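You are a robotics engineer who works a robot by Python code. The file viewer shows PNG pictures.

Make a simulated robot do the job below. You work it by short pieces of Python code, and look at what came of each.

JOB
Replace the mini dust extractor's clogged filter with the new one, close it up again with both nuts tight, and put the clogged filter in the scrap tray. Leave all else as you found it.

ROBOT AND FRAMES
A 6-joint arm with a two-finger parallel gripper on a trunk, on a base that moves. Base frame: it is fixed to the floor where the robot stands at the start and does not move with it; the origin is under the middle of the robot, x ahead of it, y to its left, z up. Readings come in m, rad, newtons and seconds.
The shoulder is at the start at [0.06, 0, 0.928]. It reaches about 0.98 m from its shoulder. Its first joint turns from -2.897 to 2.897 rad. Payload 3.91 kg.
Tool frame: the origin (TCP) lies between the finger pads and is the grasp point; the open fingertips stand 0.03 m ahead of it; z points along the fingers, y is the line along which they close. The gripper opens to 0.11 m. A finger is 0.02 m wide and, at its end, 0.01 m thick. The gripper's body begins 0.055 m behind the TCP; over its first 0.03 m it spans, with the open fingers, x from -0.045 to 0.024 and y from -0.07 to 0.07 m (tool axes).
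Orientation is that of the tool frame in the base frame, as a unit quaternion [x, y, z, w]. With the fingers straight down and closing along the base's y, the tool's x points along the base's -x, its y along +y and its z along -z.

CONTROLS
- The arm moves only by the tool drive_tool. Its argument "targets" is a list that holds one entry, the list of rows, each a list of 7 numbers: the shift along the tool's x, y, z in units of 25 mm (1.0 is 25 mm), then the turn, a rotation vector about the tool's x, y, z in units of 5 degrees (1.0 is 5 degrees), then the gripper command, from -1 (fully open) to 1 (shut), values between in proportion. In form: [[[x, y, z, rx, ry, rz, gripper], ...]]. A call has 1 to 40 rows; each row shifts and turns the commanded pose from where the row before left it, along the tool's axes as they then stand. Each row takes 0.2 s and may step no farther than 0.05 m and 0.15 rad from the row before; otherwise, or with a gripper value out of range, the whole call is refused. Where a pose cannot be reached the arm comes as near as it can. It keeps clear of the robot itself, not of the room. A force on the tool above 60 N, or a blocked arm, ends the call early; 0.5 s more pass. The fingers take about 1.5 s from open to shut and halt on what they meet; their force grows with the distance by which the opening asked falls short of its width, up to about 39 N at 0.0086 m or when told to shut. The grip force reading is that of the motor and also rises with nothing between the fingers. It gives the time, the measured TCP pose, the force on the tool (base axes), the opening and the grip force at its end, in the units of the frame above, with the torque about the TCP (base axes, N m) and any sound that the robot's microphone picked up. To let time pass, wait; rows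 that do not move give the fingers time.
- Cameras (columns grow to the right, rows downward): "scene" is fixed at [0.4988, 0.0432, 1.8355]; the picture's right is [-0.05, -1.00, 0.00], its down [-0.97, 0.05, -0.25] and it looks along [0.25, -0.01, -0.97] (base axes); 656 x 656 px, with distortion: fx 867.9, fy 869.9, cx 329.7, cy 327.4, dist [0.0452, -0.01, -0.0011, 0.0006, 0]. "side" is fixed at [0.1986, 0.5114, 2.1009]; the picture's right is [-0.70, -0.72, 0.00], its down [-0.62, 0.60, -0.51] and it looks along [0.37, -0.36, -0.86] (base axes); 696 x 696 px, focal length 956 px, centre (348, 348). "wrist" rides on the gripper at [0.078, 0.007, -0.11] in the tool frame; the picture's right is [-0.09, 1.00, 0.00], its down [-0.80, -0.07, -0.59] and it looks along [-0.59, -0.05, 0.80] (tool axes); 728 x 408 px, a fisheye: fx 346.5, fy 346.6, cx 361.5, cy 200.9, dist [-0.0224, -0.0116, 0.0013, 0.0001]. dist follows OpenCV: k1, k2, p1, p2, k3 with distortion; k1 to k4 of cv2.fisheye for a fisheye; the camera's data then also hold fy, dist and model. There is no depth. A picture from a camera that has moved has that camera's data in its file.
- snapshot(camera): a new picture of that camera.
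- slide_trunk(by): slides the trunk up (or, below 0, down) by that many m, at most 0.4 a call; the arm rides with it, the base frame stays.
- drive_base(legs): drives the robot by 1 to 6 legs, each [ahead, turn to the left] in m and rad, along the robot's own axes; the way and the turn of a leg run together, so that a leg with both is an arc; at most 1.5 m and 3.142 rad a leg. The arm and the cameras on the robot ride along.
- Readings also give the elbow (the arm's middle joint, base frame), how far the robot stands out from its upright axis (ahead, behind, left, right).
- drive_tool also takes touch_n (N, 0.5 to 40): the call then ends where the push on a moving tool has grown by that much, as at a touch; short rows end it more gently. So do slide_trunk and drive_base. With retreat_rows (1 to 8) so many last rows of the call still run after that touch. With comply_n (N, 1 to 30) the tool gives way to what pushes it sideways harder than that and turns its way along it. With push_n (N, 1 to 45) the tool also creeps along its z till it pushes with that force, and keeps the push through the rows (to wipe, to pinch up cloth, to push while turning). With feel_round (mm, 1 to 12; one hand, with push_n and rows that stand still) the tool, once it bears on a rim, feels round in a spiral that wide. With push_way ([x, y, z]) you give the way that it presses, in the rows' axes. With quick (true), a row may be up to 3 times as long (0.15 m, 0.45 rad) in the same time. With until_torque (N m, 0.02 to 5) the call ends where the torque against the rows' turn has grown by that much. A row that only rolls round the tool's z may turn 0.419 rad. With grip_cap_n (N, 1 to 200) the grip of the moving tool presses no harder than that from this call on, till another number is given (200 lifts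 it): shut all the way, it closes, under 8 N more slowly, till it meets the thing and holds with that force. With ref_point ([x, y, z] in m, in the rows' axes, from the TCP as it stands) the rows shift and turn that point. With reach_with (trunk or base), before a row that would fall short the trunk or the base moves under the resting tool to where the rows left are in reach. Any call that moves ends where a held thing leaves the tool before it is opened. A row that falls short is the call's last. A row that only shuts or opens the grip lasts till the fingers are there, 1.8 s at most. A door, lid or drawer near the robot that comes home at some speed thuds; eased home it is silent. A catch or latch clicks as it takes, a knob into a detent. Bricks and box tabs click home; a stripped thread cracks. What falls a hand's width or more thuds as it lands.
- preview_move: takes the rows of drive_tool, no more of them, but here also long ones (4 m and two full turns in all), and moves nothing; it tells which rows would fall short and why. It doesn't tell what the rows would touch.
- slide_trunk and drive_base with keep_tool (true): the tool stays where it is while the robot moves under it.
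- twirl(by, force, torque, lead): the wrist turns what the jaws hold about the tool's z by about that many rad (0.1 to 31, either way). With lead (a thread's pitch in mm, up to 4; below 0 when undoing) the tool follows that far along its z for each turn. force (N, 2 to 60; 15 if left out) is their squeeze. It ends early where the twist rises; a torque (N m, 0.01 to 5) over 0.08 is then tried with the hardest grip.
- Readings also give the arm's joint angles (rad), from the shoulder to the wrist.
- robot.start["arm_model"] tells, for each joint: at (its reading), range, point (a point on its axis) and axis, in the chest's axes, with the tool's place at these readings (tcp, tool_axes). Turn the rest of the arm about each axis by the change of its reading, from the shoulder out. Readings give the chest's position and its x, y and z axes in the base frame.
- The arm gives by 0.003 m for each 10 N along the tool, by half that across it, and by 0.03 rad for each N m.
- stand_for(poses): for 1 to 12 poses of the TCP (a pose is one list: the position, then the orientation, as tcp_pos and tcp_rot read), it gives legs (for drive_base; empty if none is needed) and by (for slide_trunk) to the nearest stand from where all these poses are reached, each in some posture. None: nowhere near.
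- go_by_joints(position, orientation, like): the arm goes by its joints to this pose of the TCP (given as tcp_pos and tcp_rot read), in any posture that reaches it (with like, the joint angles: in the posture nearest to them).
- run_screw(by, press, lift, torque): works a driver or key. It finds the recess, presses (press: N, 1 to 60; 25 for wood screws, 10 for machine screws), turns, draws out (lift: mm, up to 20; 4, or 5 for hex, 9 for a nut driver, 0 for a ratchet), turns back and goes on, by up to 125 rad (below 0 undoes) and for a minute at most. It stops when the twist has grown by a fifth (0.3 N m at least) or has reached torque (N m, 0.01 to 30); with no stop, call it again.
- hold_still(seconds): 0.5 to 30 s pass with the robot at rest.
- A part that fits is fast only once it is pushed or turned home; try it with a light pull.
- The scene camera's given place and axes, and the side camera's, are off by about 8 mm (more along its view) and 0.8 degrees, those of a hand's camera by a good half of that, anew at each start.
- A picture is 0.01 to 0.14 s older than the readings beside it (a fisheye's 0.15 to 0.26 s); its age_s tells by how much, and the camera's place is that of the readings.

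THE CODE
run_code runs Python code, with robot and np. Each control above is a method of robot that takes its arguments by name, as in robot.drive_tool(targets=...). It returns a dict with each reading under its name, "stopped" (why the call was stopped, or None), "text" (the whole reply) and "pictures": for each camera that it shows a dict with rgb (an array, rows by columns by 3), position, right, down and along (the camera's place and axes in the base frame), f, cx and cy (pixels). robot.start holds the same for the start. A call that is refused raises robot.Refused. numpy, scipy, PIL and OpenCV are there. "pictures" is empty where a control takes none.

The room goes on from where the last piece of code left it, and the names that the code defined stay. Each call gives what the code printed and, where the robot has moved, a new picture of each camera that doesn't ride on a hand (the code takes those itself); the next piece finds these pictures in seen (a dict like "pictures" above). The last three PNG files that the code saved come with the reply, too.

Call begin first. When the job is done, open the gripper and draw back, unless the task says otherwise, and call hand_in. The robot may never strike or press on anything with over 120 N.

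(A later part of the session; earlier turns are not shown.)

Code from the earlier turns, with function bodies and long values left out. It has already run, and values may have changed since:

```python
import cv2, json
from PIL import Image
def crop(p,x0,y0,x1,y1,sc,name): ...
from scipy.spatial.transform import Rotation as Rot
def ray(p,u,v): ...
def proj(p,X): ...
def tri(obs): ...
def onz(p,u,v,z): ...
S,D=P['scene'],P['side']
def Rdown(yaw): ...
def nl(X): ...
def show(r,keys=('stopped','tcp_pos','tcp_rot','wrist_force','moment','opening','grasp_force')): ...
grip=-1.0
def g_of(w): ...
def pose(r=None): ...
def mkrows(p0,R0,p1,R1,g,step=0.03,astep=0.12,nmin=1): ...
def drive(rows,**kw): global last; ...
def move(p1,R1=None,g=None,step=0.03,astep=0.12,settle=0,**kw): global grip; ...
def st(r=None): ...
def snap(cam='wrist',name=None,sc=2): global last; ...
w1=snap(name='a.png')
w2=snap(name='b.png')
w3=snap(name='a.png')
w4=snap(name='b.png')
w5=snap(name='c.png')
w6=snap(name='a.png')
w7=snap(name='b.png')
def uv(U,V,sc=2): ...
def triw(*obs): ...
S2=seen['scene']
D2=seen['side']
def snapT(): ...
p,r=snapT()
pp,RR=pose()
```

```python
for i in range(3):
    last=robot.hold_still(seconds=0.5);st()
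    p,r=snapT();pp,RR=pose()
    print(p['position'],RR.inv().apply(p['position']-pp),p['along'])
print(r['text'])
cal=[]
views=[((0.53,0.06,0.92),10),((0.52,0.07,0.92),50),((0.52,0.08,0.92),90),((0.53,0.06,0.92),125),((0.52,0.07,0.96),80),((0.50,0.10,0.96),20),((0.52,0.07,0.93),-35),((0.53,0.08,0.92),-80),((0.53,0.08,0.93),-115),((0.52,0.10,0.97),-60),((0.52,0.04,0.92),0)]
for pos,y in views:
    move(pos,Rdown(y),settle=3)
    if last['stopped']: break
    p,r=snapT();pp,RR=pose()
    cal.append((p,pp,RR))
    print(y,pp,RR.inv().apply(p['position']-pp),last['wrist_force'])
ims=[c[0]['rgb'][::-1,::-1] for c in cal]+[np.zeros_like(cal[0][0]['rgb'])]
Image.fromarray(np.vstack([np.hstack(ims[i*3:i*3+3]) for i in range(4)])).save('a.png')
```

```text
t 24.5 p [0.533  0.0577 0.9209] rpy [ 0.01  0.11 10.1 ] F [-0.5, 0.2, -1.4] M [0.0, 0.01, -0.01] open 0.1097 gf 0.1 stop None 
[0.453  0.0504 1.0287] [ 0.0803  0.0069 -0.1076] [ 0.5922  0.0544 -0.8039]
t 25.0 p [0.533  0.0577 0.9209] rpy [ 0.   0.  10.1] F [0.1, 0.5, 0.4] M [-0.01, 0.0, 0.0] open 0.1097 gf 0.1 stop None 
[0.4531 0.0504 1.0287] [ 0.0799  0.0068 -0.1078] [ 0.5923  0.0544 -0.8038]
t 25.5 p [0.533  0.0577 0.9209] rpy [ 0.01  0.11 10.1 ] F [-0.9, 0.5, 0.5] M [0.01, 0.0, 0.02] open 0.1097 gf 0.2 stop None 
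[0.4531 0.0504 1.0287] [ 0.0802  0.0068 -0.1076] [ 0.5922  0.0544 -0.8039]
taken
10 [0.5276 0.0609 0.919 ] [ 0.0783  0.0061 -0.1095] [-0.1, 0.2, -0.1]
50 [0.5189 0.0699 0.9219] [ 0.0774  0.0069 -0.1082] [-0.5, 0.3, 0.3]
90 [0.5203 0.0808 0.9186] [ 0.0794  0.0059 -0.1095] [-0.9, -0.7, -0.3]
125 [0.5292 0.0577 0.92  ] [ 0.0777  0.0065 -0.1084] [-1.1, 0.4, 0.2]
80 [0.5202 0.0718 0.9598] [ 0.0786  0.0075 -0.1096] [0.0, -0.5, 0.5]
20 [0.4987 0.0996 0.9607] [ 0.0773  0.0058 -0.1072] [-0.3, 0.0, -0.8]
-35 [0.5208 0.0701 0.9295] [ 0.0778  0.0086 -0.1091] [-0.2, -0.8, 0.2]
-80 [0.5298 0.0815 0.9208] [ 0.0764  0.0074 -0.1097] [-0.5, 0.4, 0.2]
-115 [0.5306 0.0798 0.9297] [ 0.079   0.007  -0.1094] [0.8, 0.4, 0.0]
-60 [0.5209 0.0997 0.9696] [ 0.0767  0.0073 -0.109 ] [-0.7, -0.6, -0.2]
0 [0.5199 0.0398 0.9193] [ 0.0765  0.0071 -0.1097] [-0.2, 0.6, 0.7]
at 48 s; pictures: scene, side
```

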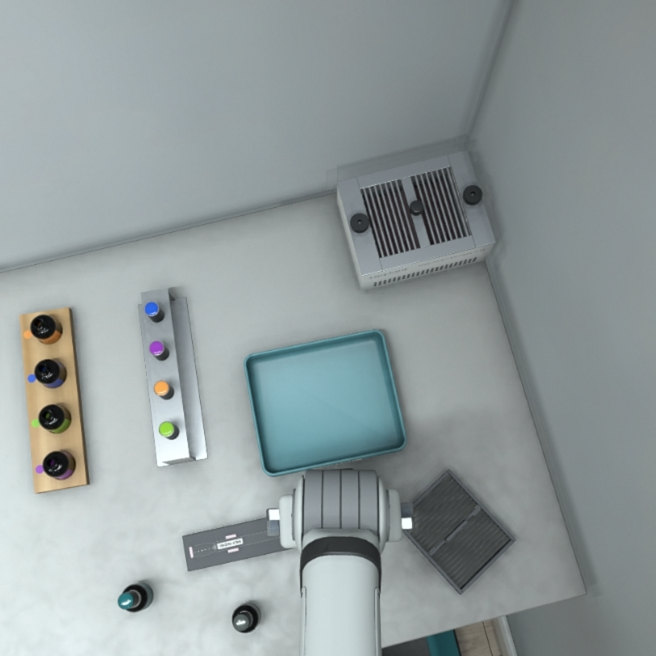

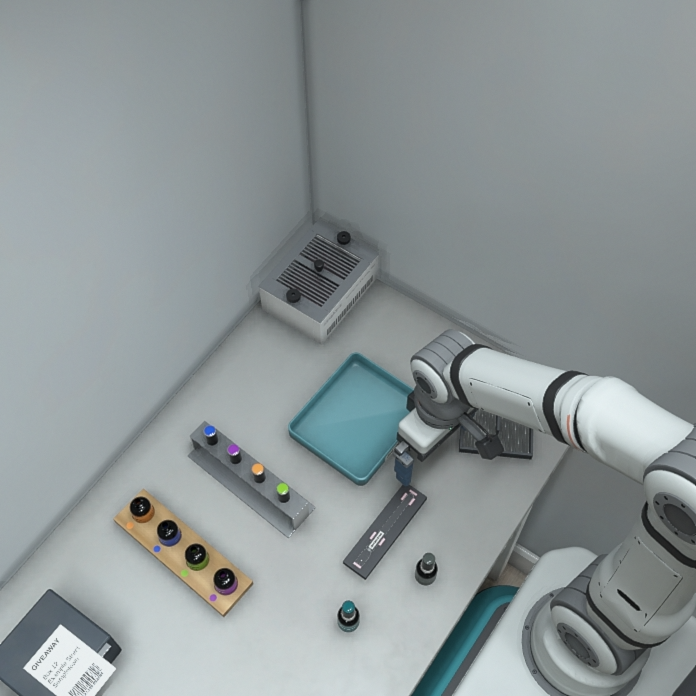

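```python
from scipy import ndimage as ndi
from scipy.optimize import least_squares
def blobs(im):
    f=im.astype(float)
    m=(f[...,0]-f[...,1]>12)&(f[...,0]>140)&(f[...,2]>f[...,1]-3)
    lab,n=ndi.label(m);out=[]
    for i in range(1,n+1):
        mk=lab==i
        if mk.sum()<8: continue
        mk2=ndi.binary_dilation(mk,iterations=2)
        ring=ndi.binary_dilation(mk,iterations=4)&~mk2
        bg=np.median(f[...,0][ring])
        if bg>130: continue
        w=np.clip(f[...,0]-bg-25,0,None)*mk2*np.clip((f[...,0]-f[...,1])/10,0,1)
        cy,cx=ndi.center_of_mass(w);out.append((cx,cy,mk.sum()))
    return out
p0=cal[0][0]
B=[blobs(c[0]['rgb']) for c in cal]
X0=np.array([onz(p0,b[0],b[1],0.81) for b in B[0]]);print(X0)
obs=[]
for i,c in enumerate(cal):
    pr=proj(c[0],X0)
    for j,q in enumerate(pr):
        if not B[i]: continue
        d=[np.hypot(b[0]-q[0],b[1]-q[1]) for b in B[i]];k=int(np.argmin(d))
        print(i,j,round(d[k],1),B[i][k][2],end=' | ')
    print()
ims=[]
for c,b in zip(cal,B):
    im=c[0]['rgb'].copy()
    for q in proj(c[0],X0): cv2.circle(im,(int(q[0]),int(q[1])),2,(0,255,0),-1)
    ims.append(im[::-1,::-1][150:])
Image.fromarray(np.vstack([np.hstack(ims[i*2:i*2+2]) for i in range(3)])).save('a.png')
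Image.fromarray(np.vstack([np.hstack(ims[5+i*2:5+i*2+2]) for i in range(3)])).save('b.png')
```

```text
[[0.4989 0.0902 0.81  ]
 [0.4847 0.1682 0.81  ]
 [0.4867 0.1614 0.81  ]
 [0.5069 0.0777 0.81  ]
 [0.4854 0.213  0.81  ]
 [0.5121 0.0926 0.81  ]]
0 0 0.0 112 | 0 1 0.0 11 | 0 2 0.0 11 | 0 3 0.0 106 | 0 4 0.0 42 | 0 5 0.0 97 | 
1 0 7.8 85 | 1 1 11.0 45 | 1 2 3.7 45 | 1 3 8.7 71 | 1 4 9.8 11 | 1 5 7.7 80 | 
2 0 15.0 90 | 2 1 15.8 44 | 2 2 10.2 44 | 2 3 7.9 90 | 2 4 12.2 20 | 2 5 14.9 90 | 
3 0 15.8 75 | 3 1 32.2 23 | 3 2 30.2 23 | 3 3 9.1 75 | 3 4 51.0 23 | 3 5 12.3 75 | 
4 0 10.3 64 | 4 1 12.4 30 | 4 2 6.1 30 | 4 3 8.0 64 | 4 4 8.9 14 | 4 5 10.6 62 | 
5 0 4.5 32 | 5 1 8.3 65 | 5 2 1.0 65 | 5 3 14.7 32 | 5 4 4.2 32 | 5 5 15.7 32 | 
6 0 11.4 99 | 6 1 107.6 99 | 6 2 97.5 99 | 6 3 11.6 85 | 6 4 164.9 93 | 6 5 10.8 93 | 
7 0 14.2 111 | 7 1 112.5 111 | 7 2 101.9 111 | 7 3 15.5 94 | 7 4 173.8 111 | 7 5 9.9 111 | 
8 0 16.3 72 | 8 1 107.3 72 | 8 2 97.6 72 | 8 3 17.8 68 | 8 4 163.8 72 | 8 5 6.6 72 | 
9 0 10.5 73 | 9 1 92.4 73 | 9 2 83.4 73 | 9 3 11.3 67 | 9 4 146.1 73 | 9 5 9.5 67 | 
10 0 4.9 92 | 10 1 4.9 32 | 10 2 7.0 32 | 10 3 4.8 95 | 10 4 3.6 32 | 10 5 4.7 89 |
at 48 s; pictures: a.png, b.png
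```

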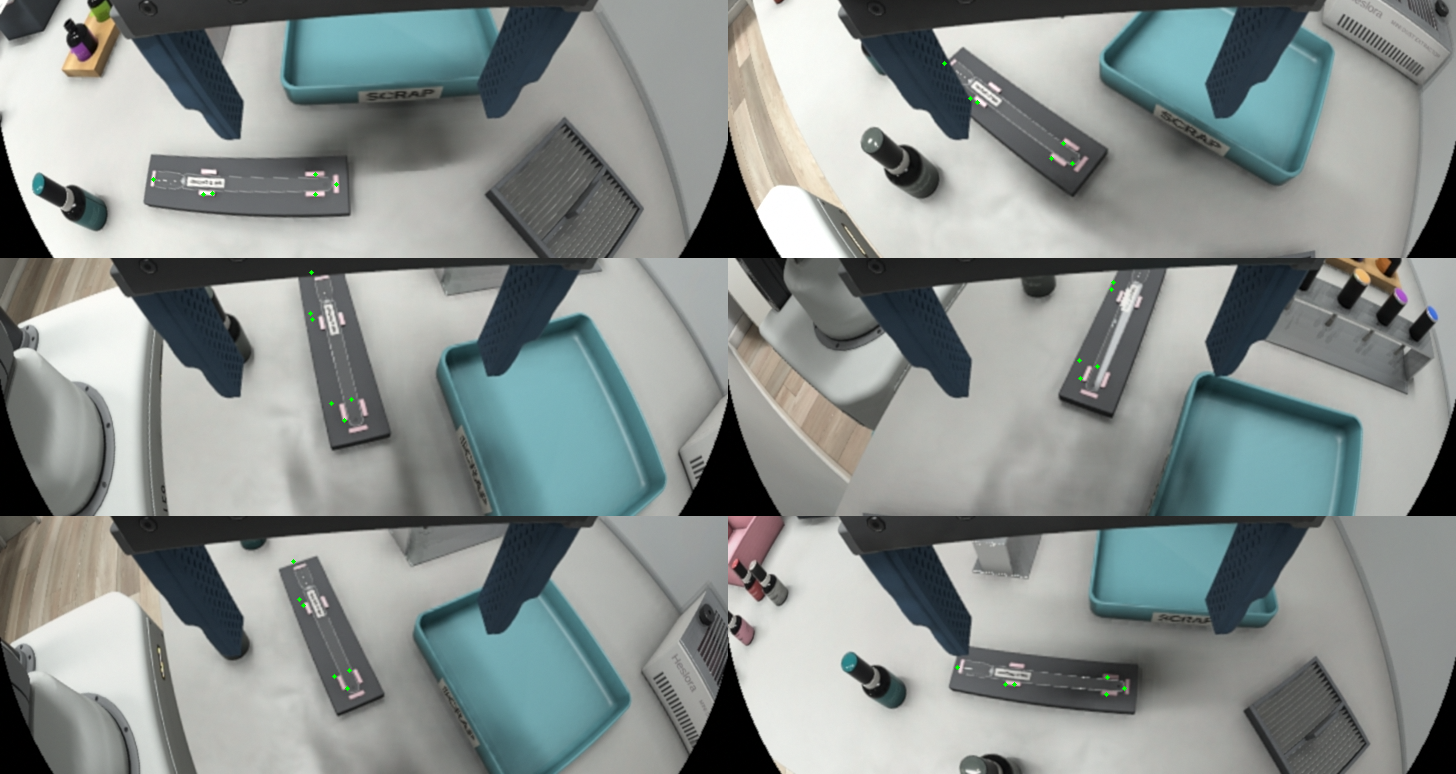

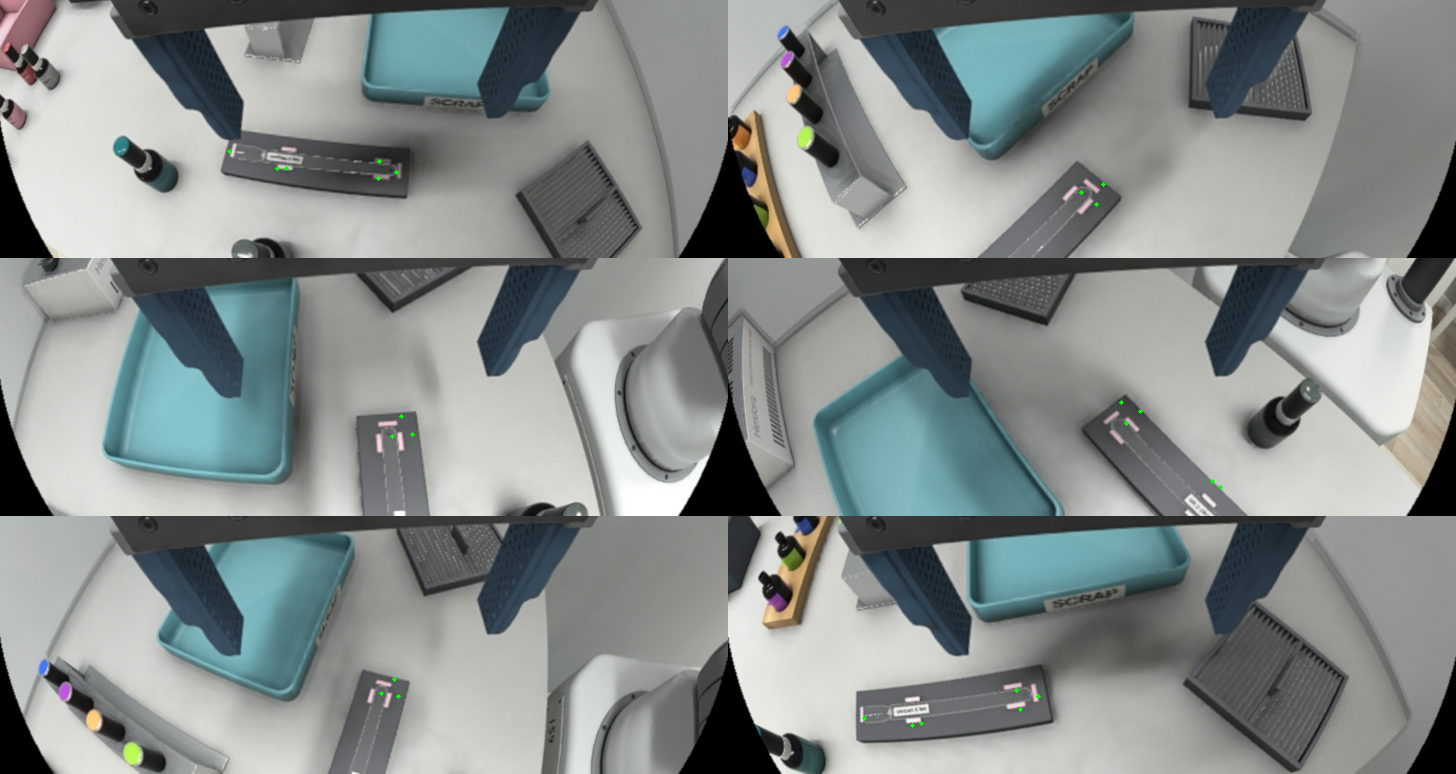

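```python
man={0:(0,0,dict(A=(336,184),B=(315,194),C=(315,174),D=(208,194),E=(208,172),F=(153,178))),
1:(728,0,dict(A=(1082,163),B=(1058,160),C=(1070,145),D=(979,103),E=(993,87))),
2:(0,258,dict(A=(358,429),B=(344,412),C=(363,407),D=(322,323),E=(341,318),F=(322,277))),
3:(728,258,dict(A=(1090,394),B=(1088,374),C=(1105,380))),
4:(0,516,dict(A=(356,695),B=(340,684),C=(356,677),D=(306,608),E=(324,602),F=(299,566))),
5:(728,516,dict(A=(1129,687),B=(1113,693),C=(1113,678),D=(1014,684),E=(1016,665),F=(961,666))),
6:(728,0,dict(A=(1092,186),B=(1085,205),C=(1069,193))),
7:(0,258,dict(A=(388,423),B=(400,442),C=(379,443))),
8:(728,258,dict(A=(1116,416),B=(1133,425),C=(1117,437),D=(1210,499))),
9:(0,516,dict(A=(385,686),B=(388,700),C=(372,695))),
10:(728,516,dict(A=(1035,692),B=(1016,705),C=(1014,686),D=(913,720),E=(912,699),F=(863,714)))}
def refine(im,u,v):
    f=im.astype(float);c=f[...,0]-f[...,1]
    x0,y0=int(u)-16,max(0,int(v)-16)
    c=ndi.gaussian_filter(c,0.7)[y0:y0+33,x0:x0+33]
    pk=c[int(v)-y0-2:int(v)-y0+3,14:19].max()
    lab,n=ndi.label(c>pk*0.45)
    sub=lab[int(v)-y0-2:int(v)-y0+3,14:19];i=np.bincount(sub[sub>0]).argmax()
    cy,cx=ndi.center_of_mass((lab==i)*(c-pk*0.45))
    return x0+cx,y0+cy
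obs=[]
for i,(ox,oy,d) in man.items():
    for k,(U,V) in d.items():
        u,v=727-(U-ox),407-(V-oy+150)
        u2,v2=refine(cal[i][0]['rgb'],u,v)
        if np.hypot(u2-u,v2-v)<3: obs.append((i,'ABCDEF'.index(k),u2,v2))
        else: print('skip',i,k,u2-u,v2-v)
Rc_nom=np.array([[-0.0873,0.9962,-0.0003],[-0.8003,-0.0703,-0.5955],[-0.5933,-0.0518,0.8034]]).T  # cam axes in tool frame
Rc_nom=Rot.from_matrix(Rc_nom)
tc_nom=np.mean([c[2].inv().apply(c[0]['position']-c[1]) for c in cal],0);print(tc_nom)
def camR(p): return Rot.from_matrix(np.array([p['right'],p['down'],p['along']]).T)
def fix(p,x):
    R=camR(p);q=dict(p)
    q['position']=p['position']+R.apply(x[:3]);M=(R*Rot.from_rotvec(x[3:6])).as_matrix()
    q['right'],q['down'],q['along']=M[:,0],M[:,1],M[:,2];return q
def viatcp(c):
    p,pp,RR=c;q=dict(p);q['position']=pp+RR.apply(tc_nom);M=(RR*Rc_nom).as_matrix()
    q['right'],q['down'],q['along']=M[:,0],M[:,1],M[:,2];return q
Xi=np.array([tri([(cal[i][0],u,v) for i,j,u,v in obs if j==k])[0] for k in range(6)])
for mode in (1,0):
    cams=[viatcp(c) if mode else c[0] for c in cal]
    def res(x):
        X=x[6:].reshape(6,3);cs=[fix(c,x) for c in cams]
        r=np.concatenate([proj(cs[i],X[j])[0]-(u,v) for i,j,u,v in obs])
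        return np.concatenate([r,x[:3]/0.004,x[3:6]/0.008])
    so=least_squares(res,np.r_[np.zeros(6),Xi.ravel()],x_scale=0.001)
    print(mode,'rms',np.sqrt(np.mean(so.fun[:-6]**2)),'tool dt',Rc_nom.apply(so.x[:3]),'rot deg',np.degrees(so.x[3:6]));print(so.x[6:].reshape(6,3))
    for i in range(11): print(i,np.round(np.mean([so.fun[2*n:2*n+2] for n,o in enumerate(obs) if o[0]==i],0),1),end=';')
    print()
```

```text
skip 5 B 4.155917431949376 0.2734589313831606
skip 5 C 3.065456180028491 1.9055397170915427
skip 8 A 4.754201738294228 -0.9707241446358807
skip 9 A 1.5850075340782723 3.010397145189785
[ 0.0777  0.0069 -0.109 ]
1 rms 0.811247664466917 tool dt [-0.0061 -0.0014 -0.0016] rot deg [-0.6213 -0.0639  0.4366]
[[0.5155 0.078  0.8173]
 [0.5069 0.0899 0.8188]
 [0.5202 0.092  0.8192]
 [0.4949 0.1621 0.8193]
 [0.5103 0.1664 0.8169]
 [0.4957 0.2116 0.8156]]
0 [-0.8  0.6];1 [ 0.2 -1.3];2 [ 0.5 -0.8];3 [-1.8  1. ];4 [0.5 0.4];5 [0.4 0.7];6 [0.7 0.5];7 [0.1 0.8];8 [-0.3 -0.8];9 [-1.2 -0.2];10 [ 0.4 -0.1];
0 rms 1.0164007763125358 tool dt [-0.0093 -0.0002  0.0004] rot deg [-0.1711 -0.1998 -0.1987]
[[0.5161 0.0776 0.8172]
 [0.5074 0.0894 0.8186]
 [0.5205 0.0915 0.8189]
 [0.4948 0.1609 0.8182]
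 [0.5101 0.1648 0.8161]
 [0.4954 0.2089 0.8154]]
0 [-0.4  1.7];1 [ 0.1 -0.1];2 [ 1.4 -0.2];3 [-0.7  0.8];4 [-1.1 -0.2];5 [0.6 0.1];6 [-2.1  1.1];7 [-0.3 -1.5];8 [ 1.4 -0.2];9 [-0.3 -0.5];10 [ 0.4 -1.1];
at 48 s; pictures: none, as the robot has not moved
```

```python
def toolcam(x):
    q=dict(cal[0][0]);q['position']=tc_nom.copy();M=Rc_nom.as_matrix()
    q['right'],q['down'],q['along']=M[:,0],M[:,1],M[:,2];return fix(q,x)
def disp(uvs,sc=2):
    uvs=np.atleast_2d(uvs);return np.stack([(727-uvs[:,0]+0.5)*sc-0.5,(407-uvs[:,1]+0.5)*sc-0.5],1)
tips=np.array([[0.01,0.05485,0.03],[-0.01,0.05485,0.03],[0.01,-0.05485,0.03],[-0.01,-0.05485,0.03]])
print(disp(proj(toolcam(np.zeros(6)),tips)))
print(disp(proj(toolcam(so.x[:6]),tips)))
def avgcam(c):
    a=c[0];b=viatcp(c);q=dict(a)
    Rm=Rot.concatenate([camR(a),camR(b)]).mean()
    # average the TCP estimates
    Rt=Rm*Rc_nom.inv()
    ta=a['position']-(camR(a)*Rc_nom.inv()).apply(tc_nom)
    q['position']=(ta+c[1])/2+Rt.apply(tc_nom);M=Rm.as_matrix()
    q['right'],q['down'],q['along']=M[:,0],M[:,1],M[:,2];return q
cams=[avgcam(c) for c in cal]
so=least_squares(res,np.r_[np.zeros(6),Xi.ravel()],x_scale=0.001)
print('rms',np.sqrt(np.mean(so.fun[:-6]**2)),'tool dt',Rc_nom.apply(so.x[:3]),'rot deg',np.degrees(so.x[3:6]))
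print(disp(proj(toolcam(so.x[:6]),tips)))
im=np.mean([c[0]['rgb'].astype(float) for c in cal[:1]+cal[5:6]+cal[10:11]],0)[::-1,::-1]
im=np.clip((im/255)**0.6*255,0,255).astype(np.uint8)
a=cv2.resize(im[220:300,190:270],None,fx=8,fy=8,interpolation=cv2.INTER_CUBIC);b=cv2.resize(im[200:280,460:540],None,fx=8,fy=8,interpolation=cv2.INTER_CUBIC)
Image.fromarray(np.hstack([a,b])).save('a.png')
```

```text
[[496.7966 552.6256]
 [503.6293 478.3665]
 [967.8384 515.6485]
 [947.3563 445.6807]]
[[489.6818 590.3874]
 [496.2994 512.2653]
 [974.2617 552.8382]
 [953.7292 479.2139]]
rms 0.7514904942766195 tool dt [-0.0078 -0.0008 -0.0002] rot deg [-0.3898 -0.1353  0.1162]
[[490.0461 589.1194]
 [496.4241 511.8193]
 [971.2795 549.6736]
 [950.563  476.7906]]
at 48 s; pictures: a.png
```

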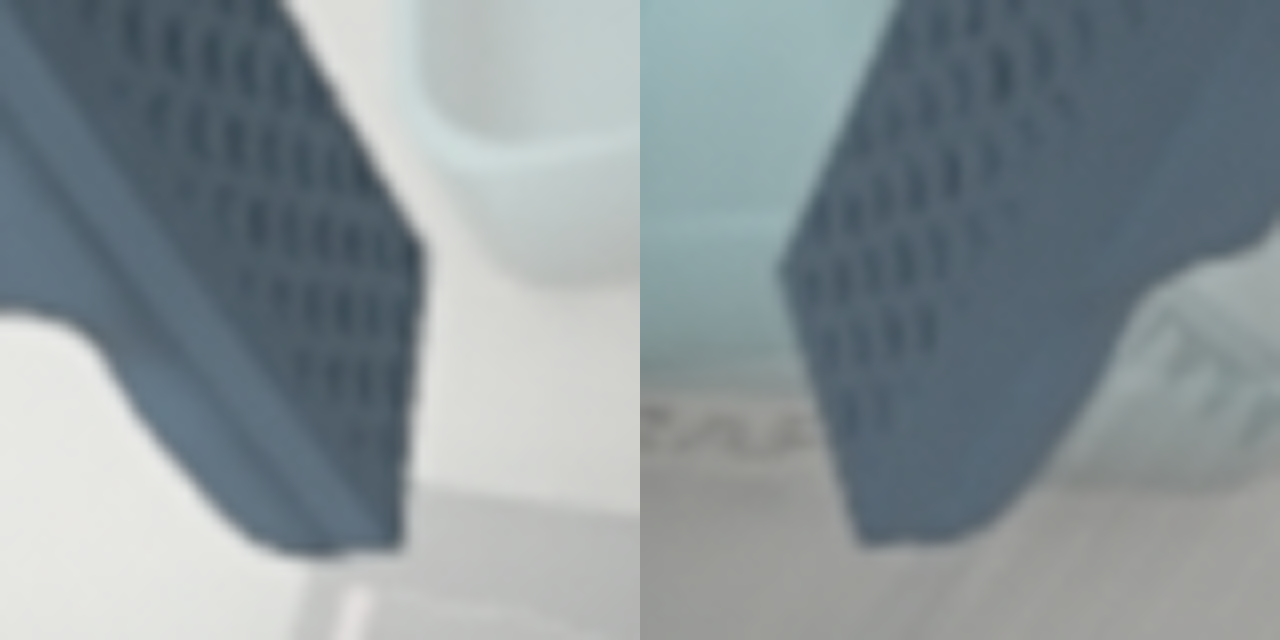

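```python
tipobs=np.array([uv(480.0,577.3),uv(486.5,500.7),uv(974.5,536.2),uv(954.3,466.5)])
def res2(x):
    return np.concatenate([res(x),2*(proj(toolcam(x),tips)-tipobs).ravel()])
so=least_squares(res2,so.x,x_scale=0.001)
print('rms',np.sqrt(np.mean(so.fun[:-14]**2)),'tool dt',Rc_nom.apply(so.x[:3]),'rot deg',np.degrees(so.x[3:6]),so.fun[-8:]/2);print(so.x[6:].reshape(6,3))
XC=so.x[:6].copy()
TC=toolcam(XC)
def wcam(name=None,sc=2):
    p,r=snapT();pp,RR=pose()
    q=fix(avgcam((p,pp,RR)),XC);q['tcp']=pp;q['R']=RR
    if name: Image.fromarray(cv2.resize(np.ascontiguousarray(p['rgb'][::-1,::-1]),None,fx=sc,fy=sc,interpolation=cv2.INTER_CUBIC)).save(name)
    return q
f5,f6,f7,f3,f4,f2,f1=[fix(w,XC) for w in (w5,w6,w7,w3,w4,w2,w1)]
print('nutL top',triw((f6,584,632),(f7,605,492),(f5,514,545)))
print('nutR top',triw((f6,1064,582),(f5,1125,492)))
print('knob top',triw((f6,843,611),(f7,835,472),(f5,850,515)))
print('grill BL',triw((f6,635,513),(f7,650,402),(f5,593,411)))
print('grill FL',triw((f6,640,799),(f7,655,650),(f5,584,770)))
print('grill FR',triw((f6,1045,746),(f7,1028,609),(f5,1111,701)))
print('stand corner',triw((f3,208,610),(f4,267,668),(f7,200,613),(f6,181,694),(f5,105,650)))
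# original place from picture f3 (before the push)
for nm,U,V,z in [('knob',662,474,0.884),('nutR',917,465,0.881),('gFL',457,665,0.862),('gFR',892,645,0.862),('cFL',375,716,0.862),('cFR',989,688,0.862),('cBL',433,366,0.862),('cBR',905,342,0.862)]:
    X=onz(f3,*uv(U,V),z);print('orig',nm,X,nl(X))
for U,V in [(20,460),(300,447),(950,410),(1055,500),(1130,810)]:
    X=onz(f3,*uv(U,V),0.795);print('table edge',X,nl(X))
for nm,a,b,z in [('nutL',(255+208/5,145+481/5),(310+247/5,125+486/5),0.881),('nutR',(255+779/5,145+341/5),(310+814/5,125+344/5),0.881)]:
    print(nm,onz(S,*a,z),onz(S,*b,z),onz(S,*a,z)-onz(S,*b,z))
```

```text
rms 0.7729813760117582 tool dt [-0.0071 -0.0028  0.0052] rot deg [-0.5017  0.3095  0.2405] [-0.0769 -0.5741 -0.6735  0.3704 -0.3792 -1.0276  0.3527  1.3115]
[[0.5158 0.0778 0.8113]
 [0.5071 0.0896 0.8129]
 [0.5203 0.0917 0.8132]
 [0.4947 0.1616 0.8131]
 [0.5101 0.1659 0.8106]
 [0.4952 0.2108 0.8097]]
nutL top (array([ 0.8562, -0.0004,  0.8774]), [0.0007, 0.0008, 0.0002])
nutR top (array([ 0.8807, -0.1325,  0.8812]), [0.0, 0.0])
knob top (array([ 0.868 , -0.0674,  0.8835]), [0.0007, 0.0011, 0.0006])
grill BL (array([ 0.9011, -0.0044,  0.8643]), [0.0006, 0.001, 0.0007])
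grill FL (array([ 0.8152, -0.0206,  0.8603]), [0.0003, 0.0005, 0.0003])
grill FR (array([ 0.8362, -0.1311,  0.8645]), [0.0, 0.0006, 0.0005])
stand corner (array([0.7987, 0.2157, 0.797 ]), [0.0008, 0.0018, 0.0015, 0.0014, 0.0006])
orig knob [0.8489 0.0037 0.884 ] [ 0.8353 -0.151   0.884 ]
orig nutR [ 0.861  -0.0619  0.881 ] [ 0.8353 -0.2177  0.881 ]
orig gFL [0.7954 0.0526 0.862 ] [ 0.7917 -0.0932  0.862 ]
orig gFR [ 0.8172 -0.0593  0.862 ] [ 0.7927 -0.2072  0.862 ]
orig cFL [0.7751 0.0728 0.862 ] [ 0.7754 -0.0697  0.862 ]
orig cFR [ 0.8063 -0.0858  0.862 ] [ 0.7772 -0.2313  0.862 ]
orig cBL [0.8946 0.0972 0.862 ] [ 0.8973 -0.0675  0.862 ]
orig cBR [ 0.9235 -0.0643  0.862 ] [ 0.8963 -0.2316  0.862 ]
table edge [0.836  0.4915 0.795 ] [0.9116 0.3309 0.795 ]
table edge [0.8915 0.2018 0.795 ] [0.9133 0.0359 0.795 ]
table edge [ 0.9494 -0.0988  0.795 ] [ 0.9155 -0.2702  0.795 ]
table edge [ 0.9068 -0.144   0.795 ] [ 0.8654 -0.3069  0.795 ]
table edge [ 0.7745 -0.1682  0.795 ] [ 0.7309 -0.3065  0.795 ]
nutL [0.8494 0.0635 0.881 ] [ 0.869 -0.011  0.881] [-0.0196  0.0744  0.    ]
nutR [ 0.877  -0.0718  0.881 ] [ 0.8973 -0.1465  0.881 ] [-0.0203  0.0747  0.    ]
at 48 s; pictures: none, as the robot has not moved
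```

```python
class Est: pass
E=Est();E.p,E.R=pose();E.n=1
def fuse(p,R):
    E.n=min(E.n+1,6);k=1/E.n
    E.p=E.p+k*(p-E.p);E.R=E.R*Rot.from_rotvec(k*(E.R.inv()*R).as_rotvec())
def reset_est():
    E.p,E.R=pose();E.n=1
def go(p1=None,R1=None,g=None,step=0.025,astep=0.12,settle=2,free=True,d=None,**kw):
    global grip
    if g is not None: grip=g
    if d is not None: p1=E.p+np.array(d,float)
    if p1 is None: p1=E.p
    if R1 is None: R1=E.R
    elif np.isscalar(R1): R1=Rdown(R1)
    p1=np.array(p1,float)
    rows=mkrows(E.p,E.R,p1,R1,grip,step,astep)+[[0,0,0,0,0,0,float(grip)]]*settle
    drive(rows,**kw)
    if last['stopped']:
        reset_est();print('STOP:',last['stopped'])
    else:
        E.p,E.R=p1,R1
        pm,Rm=pose()
        if np.linalg.norm(pm-p1)>0.004: print('off by',pm-p1)
        if free: fuse(pm,Rm)
    return last
def setgrip(w=None,g=None,**kw):
    global grip
    grip=g if g is not None else g_of(w)
    return drive([[0,0,0,0,0,0,float(grip)]]*3,**kw)
def wcam(name=None,sc=2,useest=True):
    p,r=snapT();pp,RR=pose()
    q=avgcam((p,pp,RR))
    if useest and np.linalg.norm(pp-E.p)<0.003:
        Rt=camR(q)*Rc_nom.inv();t=q['position']-Rt.apply(tc_nom)
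        t=(t+E.p)/2;Rt=Rot.concatenate([Rt,E.R]).mean()
        q['position']=t+Rt.apply(tc_nom);M=(Rt*Rc_nom).as_matrix();q['right'],q['down'],q['along']=M[:,0],M[:,1],M[:,2]
    q['R']=camR(q)*Rc_nom.inv();q['tcp']=q['position']-q['R'].apply(tc_nom)
    q=fix(q,XC)
    if name: Image.fromarray(cv2.resize(np.ascontiguousarray(p['rgb'][::-1,::-1]),None,fx=sc,fy=sc,interpolation=cv2.INTER_CUBIC)).save(name)
    return q
def zoom(q,U,V,half=50,sc=8,name='z.png',marks=None,gamma=0.7):
    # U,V in 2x rotated coordinates
    im=q['rgb'][::-1,::-1];x0=int(np.clip(U/2-half,0,728-2*half));y0=int(np.clip(V/2-half,0,408-2*half))
    c=im[y0:y0+2*half,x0:x0+2*half]
    c=np.clip((c/255.)**gamma*255,0,255).astype(np.uint8)
    c=cv2.resize(np.ascontiguousarray(c),None,fx=sc,fy=sc,interpolation=cv2.INTER_CUBIC)
    if marks is not None:
        for m in disp(proj(q,marks),1):
            cv2.circle(c,(int(round((m[0]-x0+0.5)*sc)),int(round((m[1]-y0+0.5)*sc))),2,(255,0,0),-1)
    if name: Image.fromarray(c).save(name)
    return c,(x0,y0)
YAW=10.7
go((0.70,-0.02,0.96),YAW,g=g_of(0.045));st()
go((0.84,-0.05,0.94),YAW,touch_n=4);st()
k1=wcam('a.png')
go((0.868,-0.066,0.93),YAW,touch_n=4);st()
k2=wcam('b.png')
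print(disp(proj(k1,[0.868,-0.0674,0.8835])),disp(proj(k2,[0.868,-0.0674,0.8835])))
```

```text
t 50.3 p [ 0.6986 -0.0205  0.9613] rpy [ 0.02  0.23 10.44] F [0.2, 0.1, -0.6] M [-0.06, 0.05, -0.03] open 0.0445 gf 0.1 stop None 
t 56.9 p [ 0.8382 -0.0524  0.941 ] rpy [ 0.02  0.23 10.44] F [0.1, 0.8, 0.9] M [0.01, 0.03, 0.02] open 0.0445 gf 0.0 stop None 
t 58.8 p [ 0.8658 -0.0675  0.9299] rpy [-0.02 -0.23 10.44] F [-0.3, -0.6, -0.7] M [0.02, 0.01, 0.0] open 0.0445 gf 0.1 stop None 
[[796.758  480.8041]] [[729.5356 551.169 ]]
at 59 s; pictures: scene, side, a.png, b.png
```

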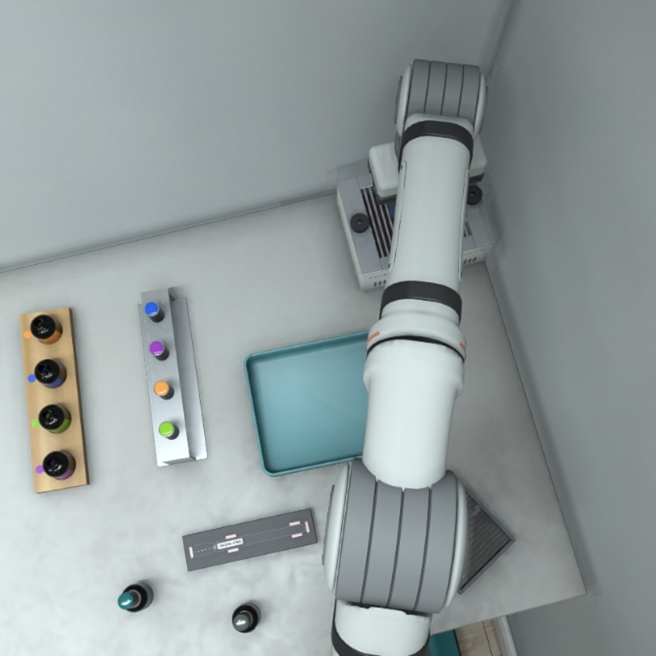

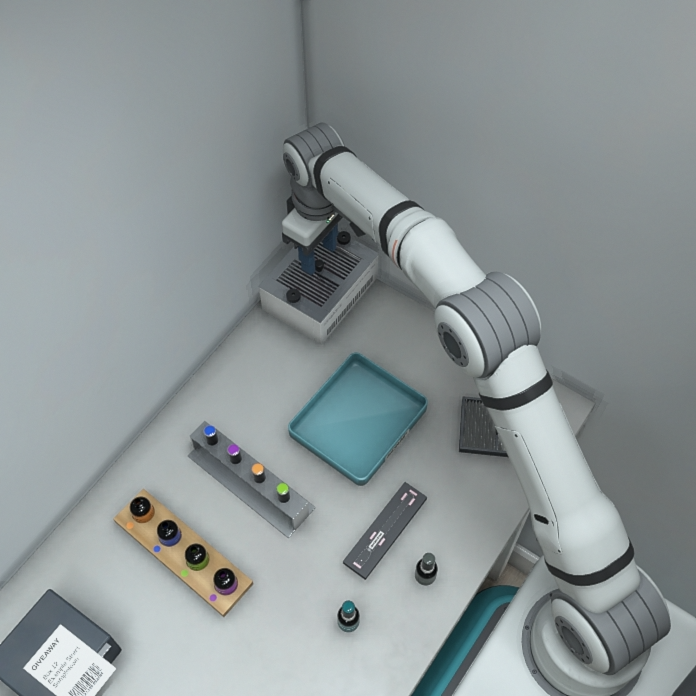

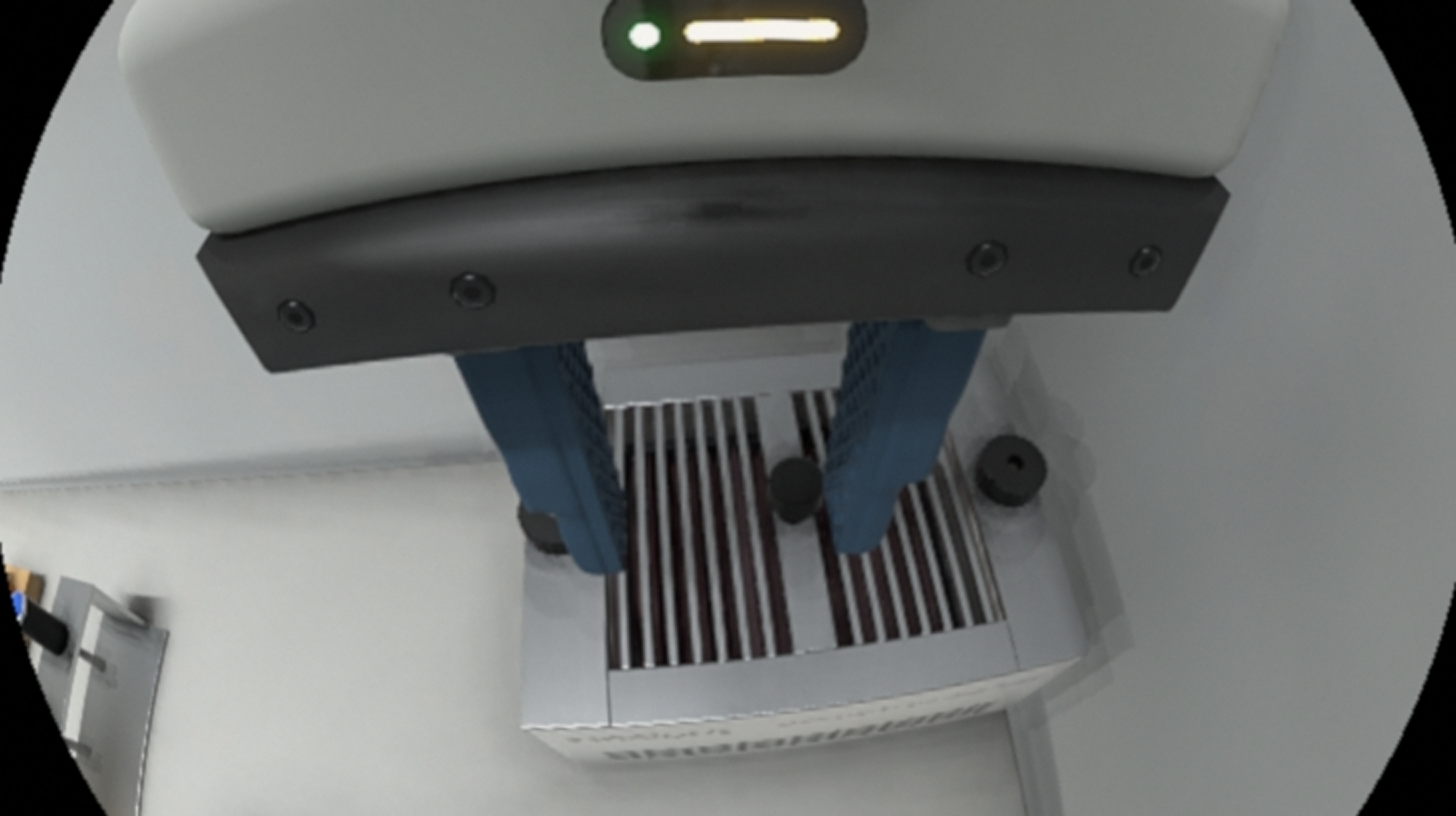

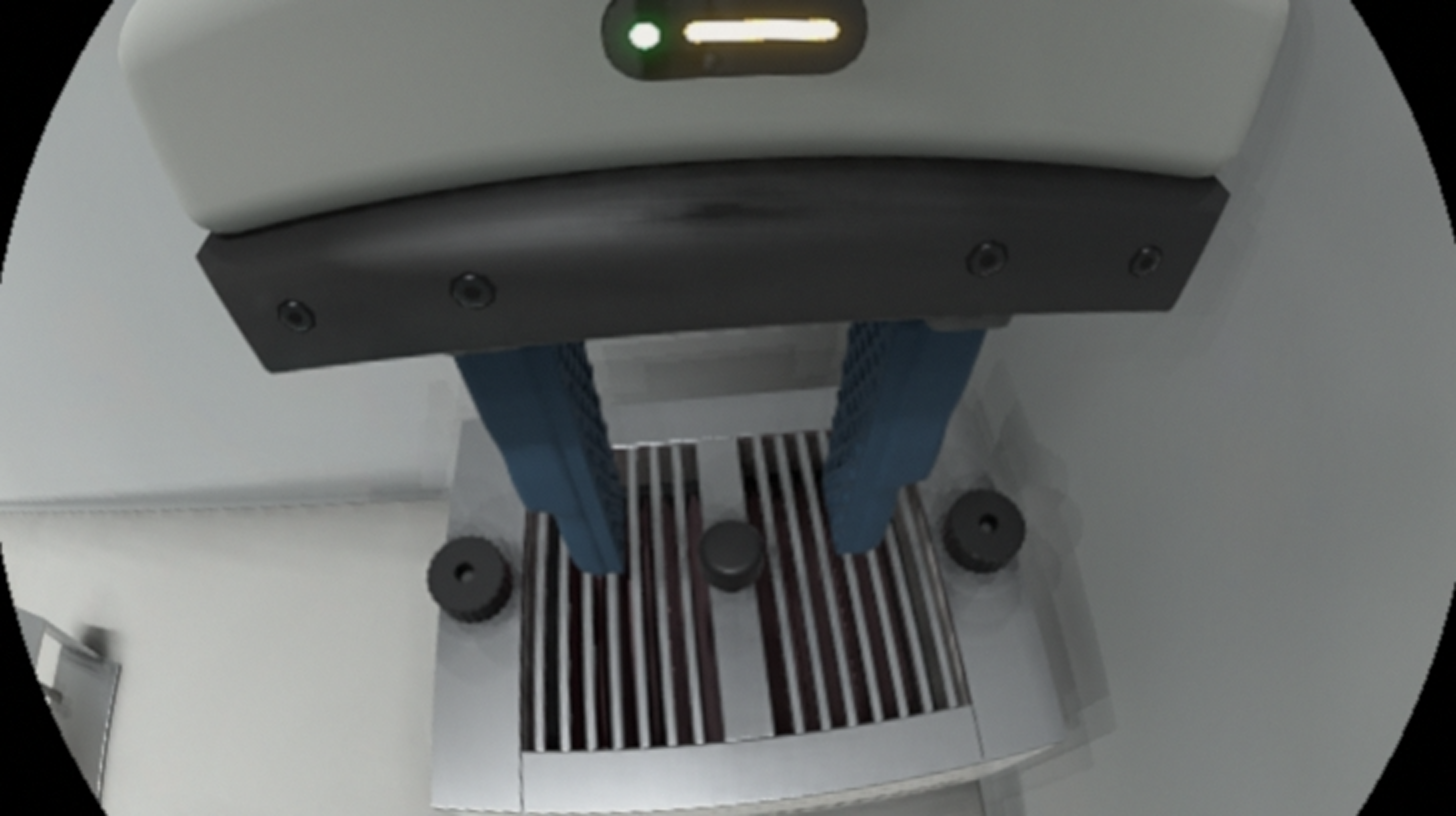

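```python
print(triw((k1,797,480),(k2,732,547),(f6,843,611),(f7,835,472),(f5,850,515)))
go((0.868,-0.0675,0.898),YAW,touch_n=3);st()
k3=wcam('a.png')
setgrip(g=1,grip_cap_n=30);st()
k4=wcam('b.png')
```

```text
(array([ 0.8691, -0.0676,  0.8821]), [0.0001, 0.0007, 0.0008, 0.0012, 0.0005])
STOP: stopped in row 4: the force on the tool changed by as much as was asked; the commanded pose now lies on the row's line, as far along as the tool got
t 61.0 p [ 0.8685 -0.0665  0.8992] rpy [-0.02 -0.23 10.44] F [1.0, -1.2, 2.0] M [0.0, -0.03, 0.0] open 0.0445 gf 0.0 stop stopped in row 4: the force on the tool changed by as much as was asked; the commanded pose now lies on the row's line, as far along as the tool got 
t 63.0 p [ 0.8682 -0.0684  0.8984] rpy [-0.01 -0.11 10.44] F [0.1, 3.1, 0.4] M [-0.03, 0.02, -0.03] open 0.0147 gf 27.5 stop None
at 63 s; pictures: scene, side, a.png, b.png
```

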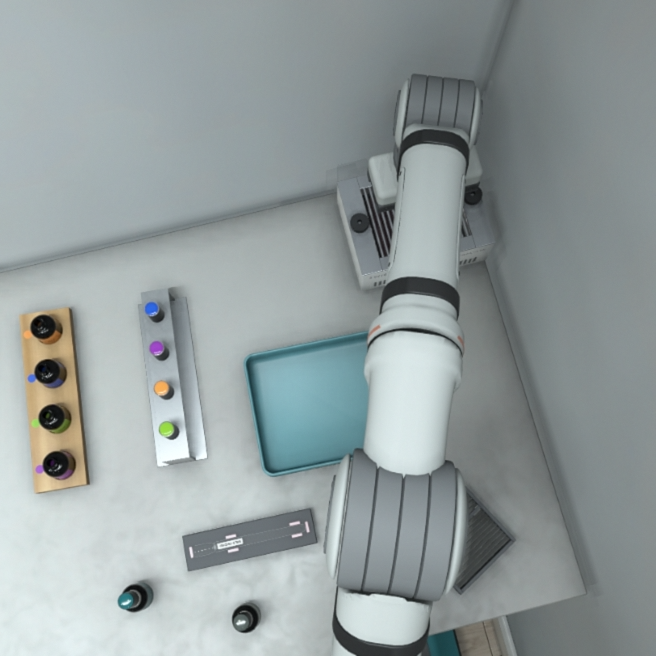

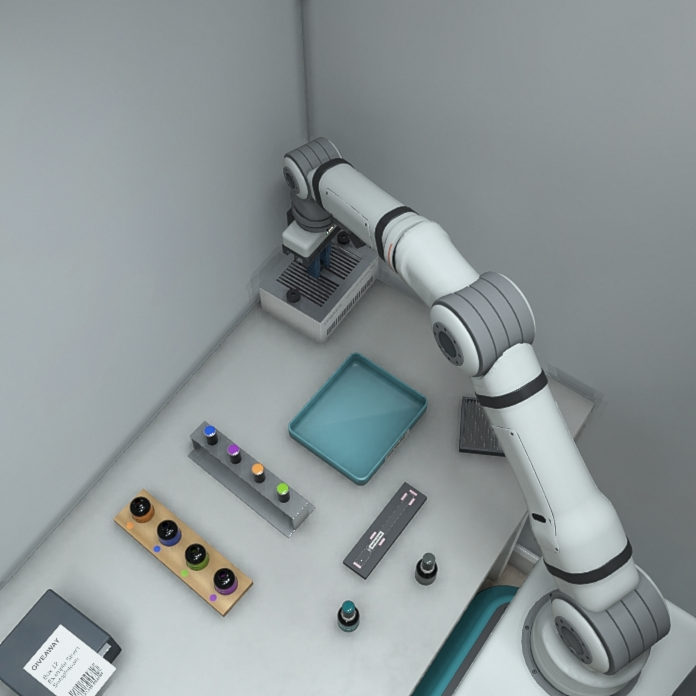

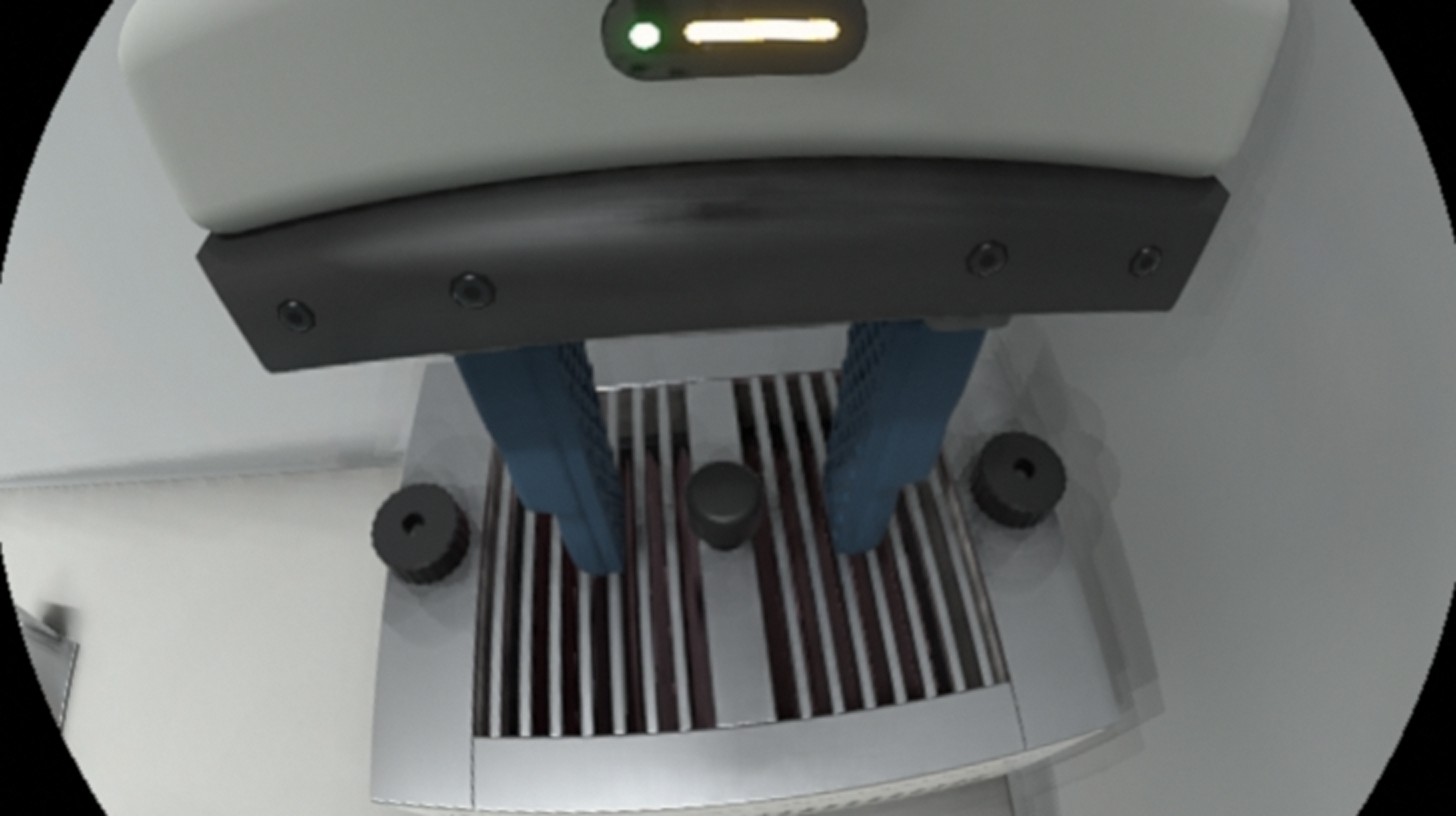

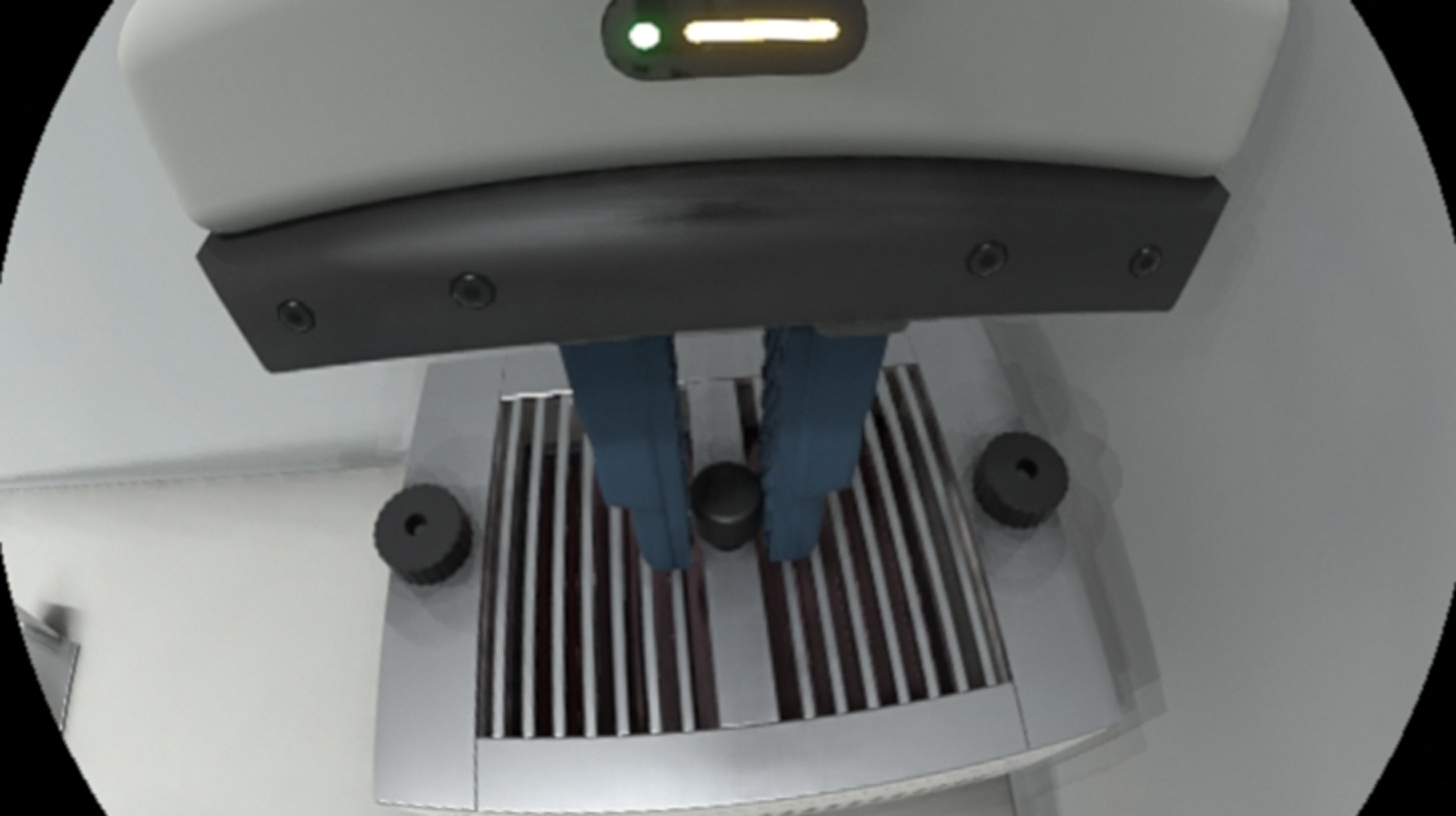

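```python
go(d=[0,0,0.001],free=False);st()
for i in range(4):
    go(d=np.array([-0.0198,0.0745,0])/4,step=0.004,free=False,touch_n=15);st()
    if last['stopped']: break
k5=wcam('a.png')
```

```text
t 63.7 p [ 0.8682 -0.0684  0.8984] rpy [-0.01 -0.11 10.44] F [-0.9, 1.6, -0.4] M [-0.02, -0.06, 0.0] open 0.0147 gf 27.4 stop None 
off by [-0.0004 -0.0041 -0.002 ]
t 65.3 p [ 0.8632 -0.052   0.8982] rpy [-0.12 -0.1  10.44] F [1.6, -5.1, -0.9] M [0.03, 0.0, 0.05] open 0.0147 gf 27.5 stop None 
off by [ 0.0001 -0.0049 -0.0005]
t 66.9 p [ 0.8587 -0.0342  0.8997] rpy [-0.01 -0.11 10.44] F [1.8, -3.6, -0.3] M [-0.07, -0.01, -0.05] open 0.0147 gf 27.8 stop None 
off by [-0.0001 -0.0051 -0.0007]
t 68.5 p [ 0.8535 -0.0157  0.8995] rpy [-0.13 -0.22 10.44] F [1.7, -3.8, -0.3] M [-0.09, -0.02, -0.01] open 0.0147 gf 27.2 stop None 
off by [-0.0003 -0.0059 -0.0011]
t 70.1 p [0.8484 0.0021 0.8991] rpy [-0.11  0.01 10.44] F [3.1, -5.3, -1.3] M [-0.13, -0.01, -0.04] open 0.0147 gf 27.5 stop None
at 70 s; pictures: scene, side, a.png
```

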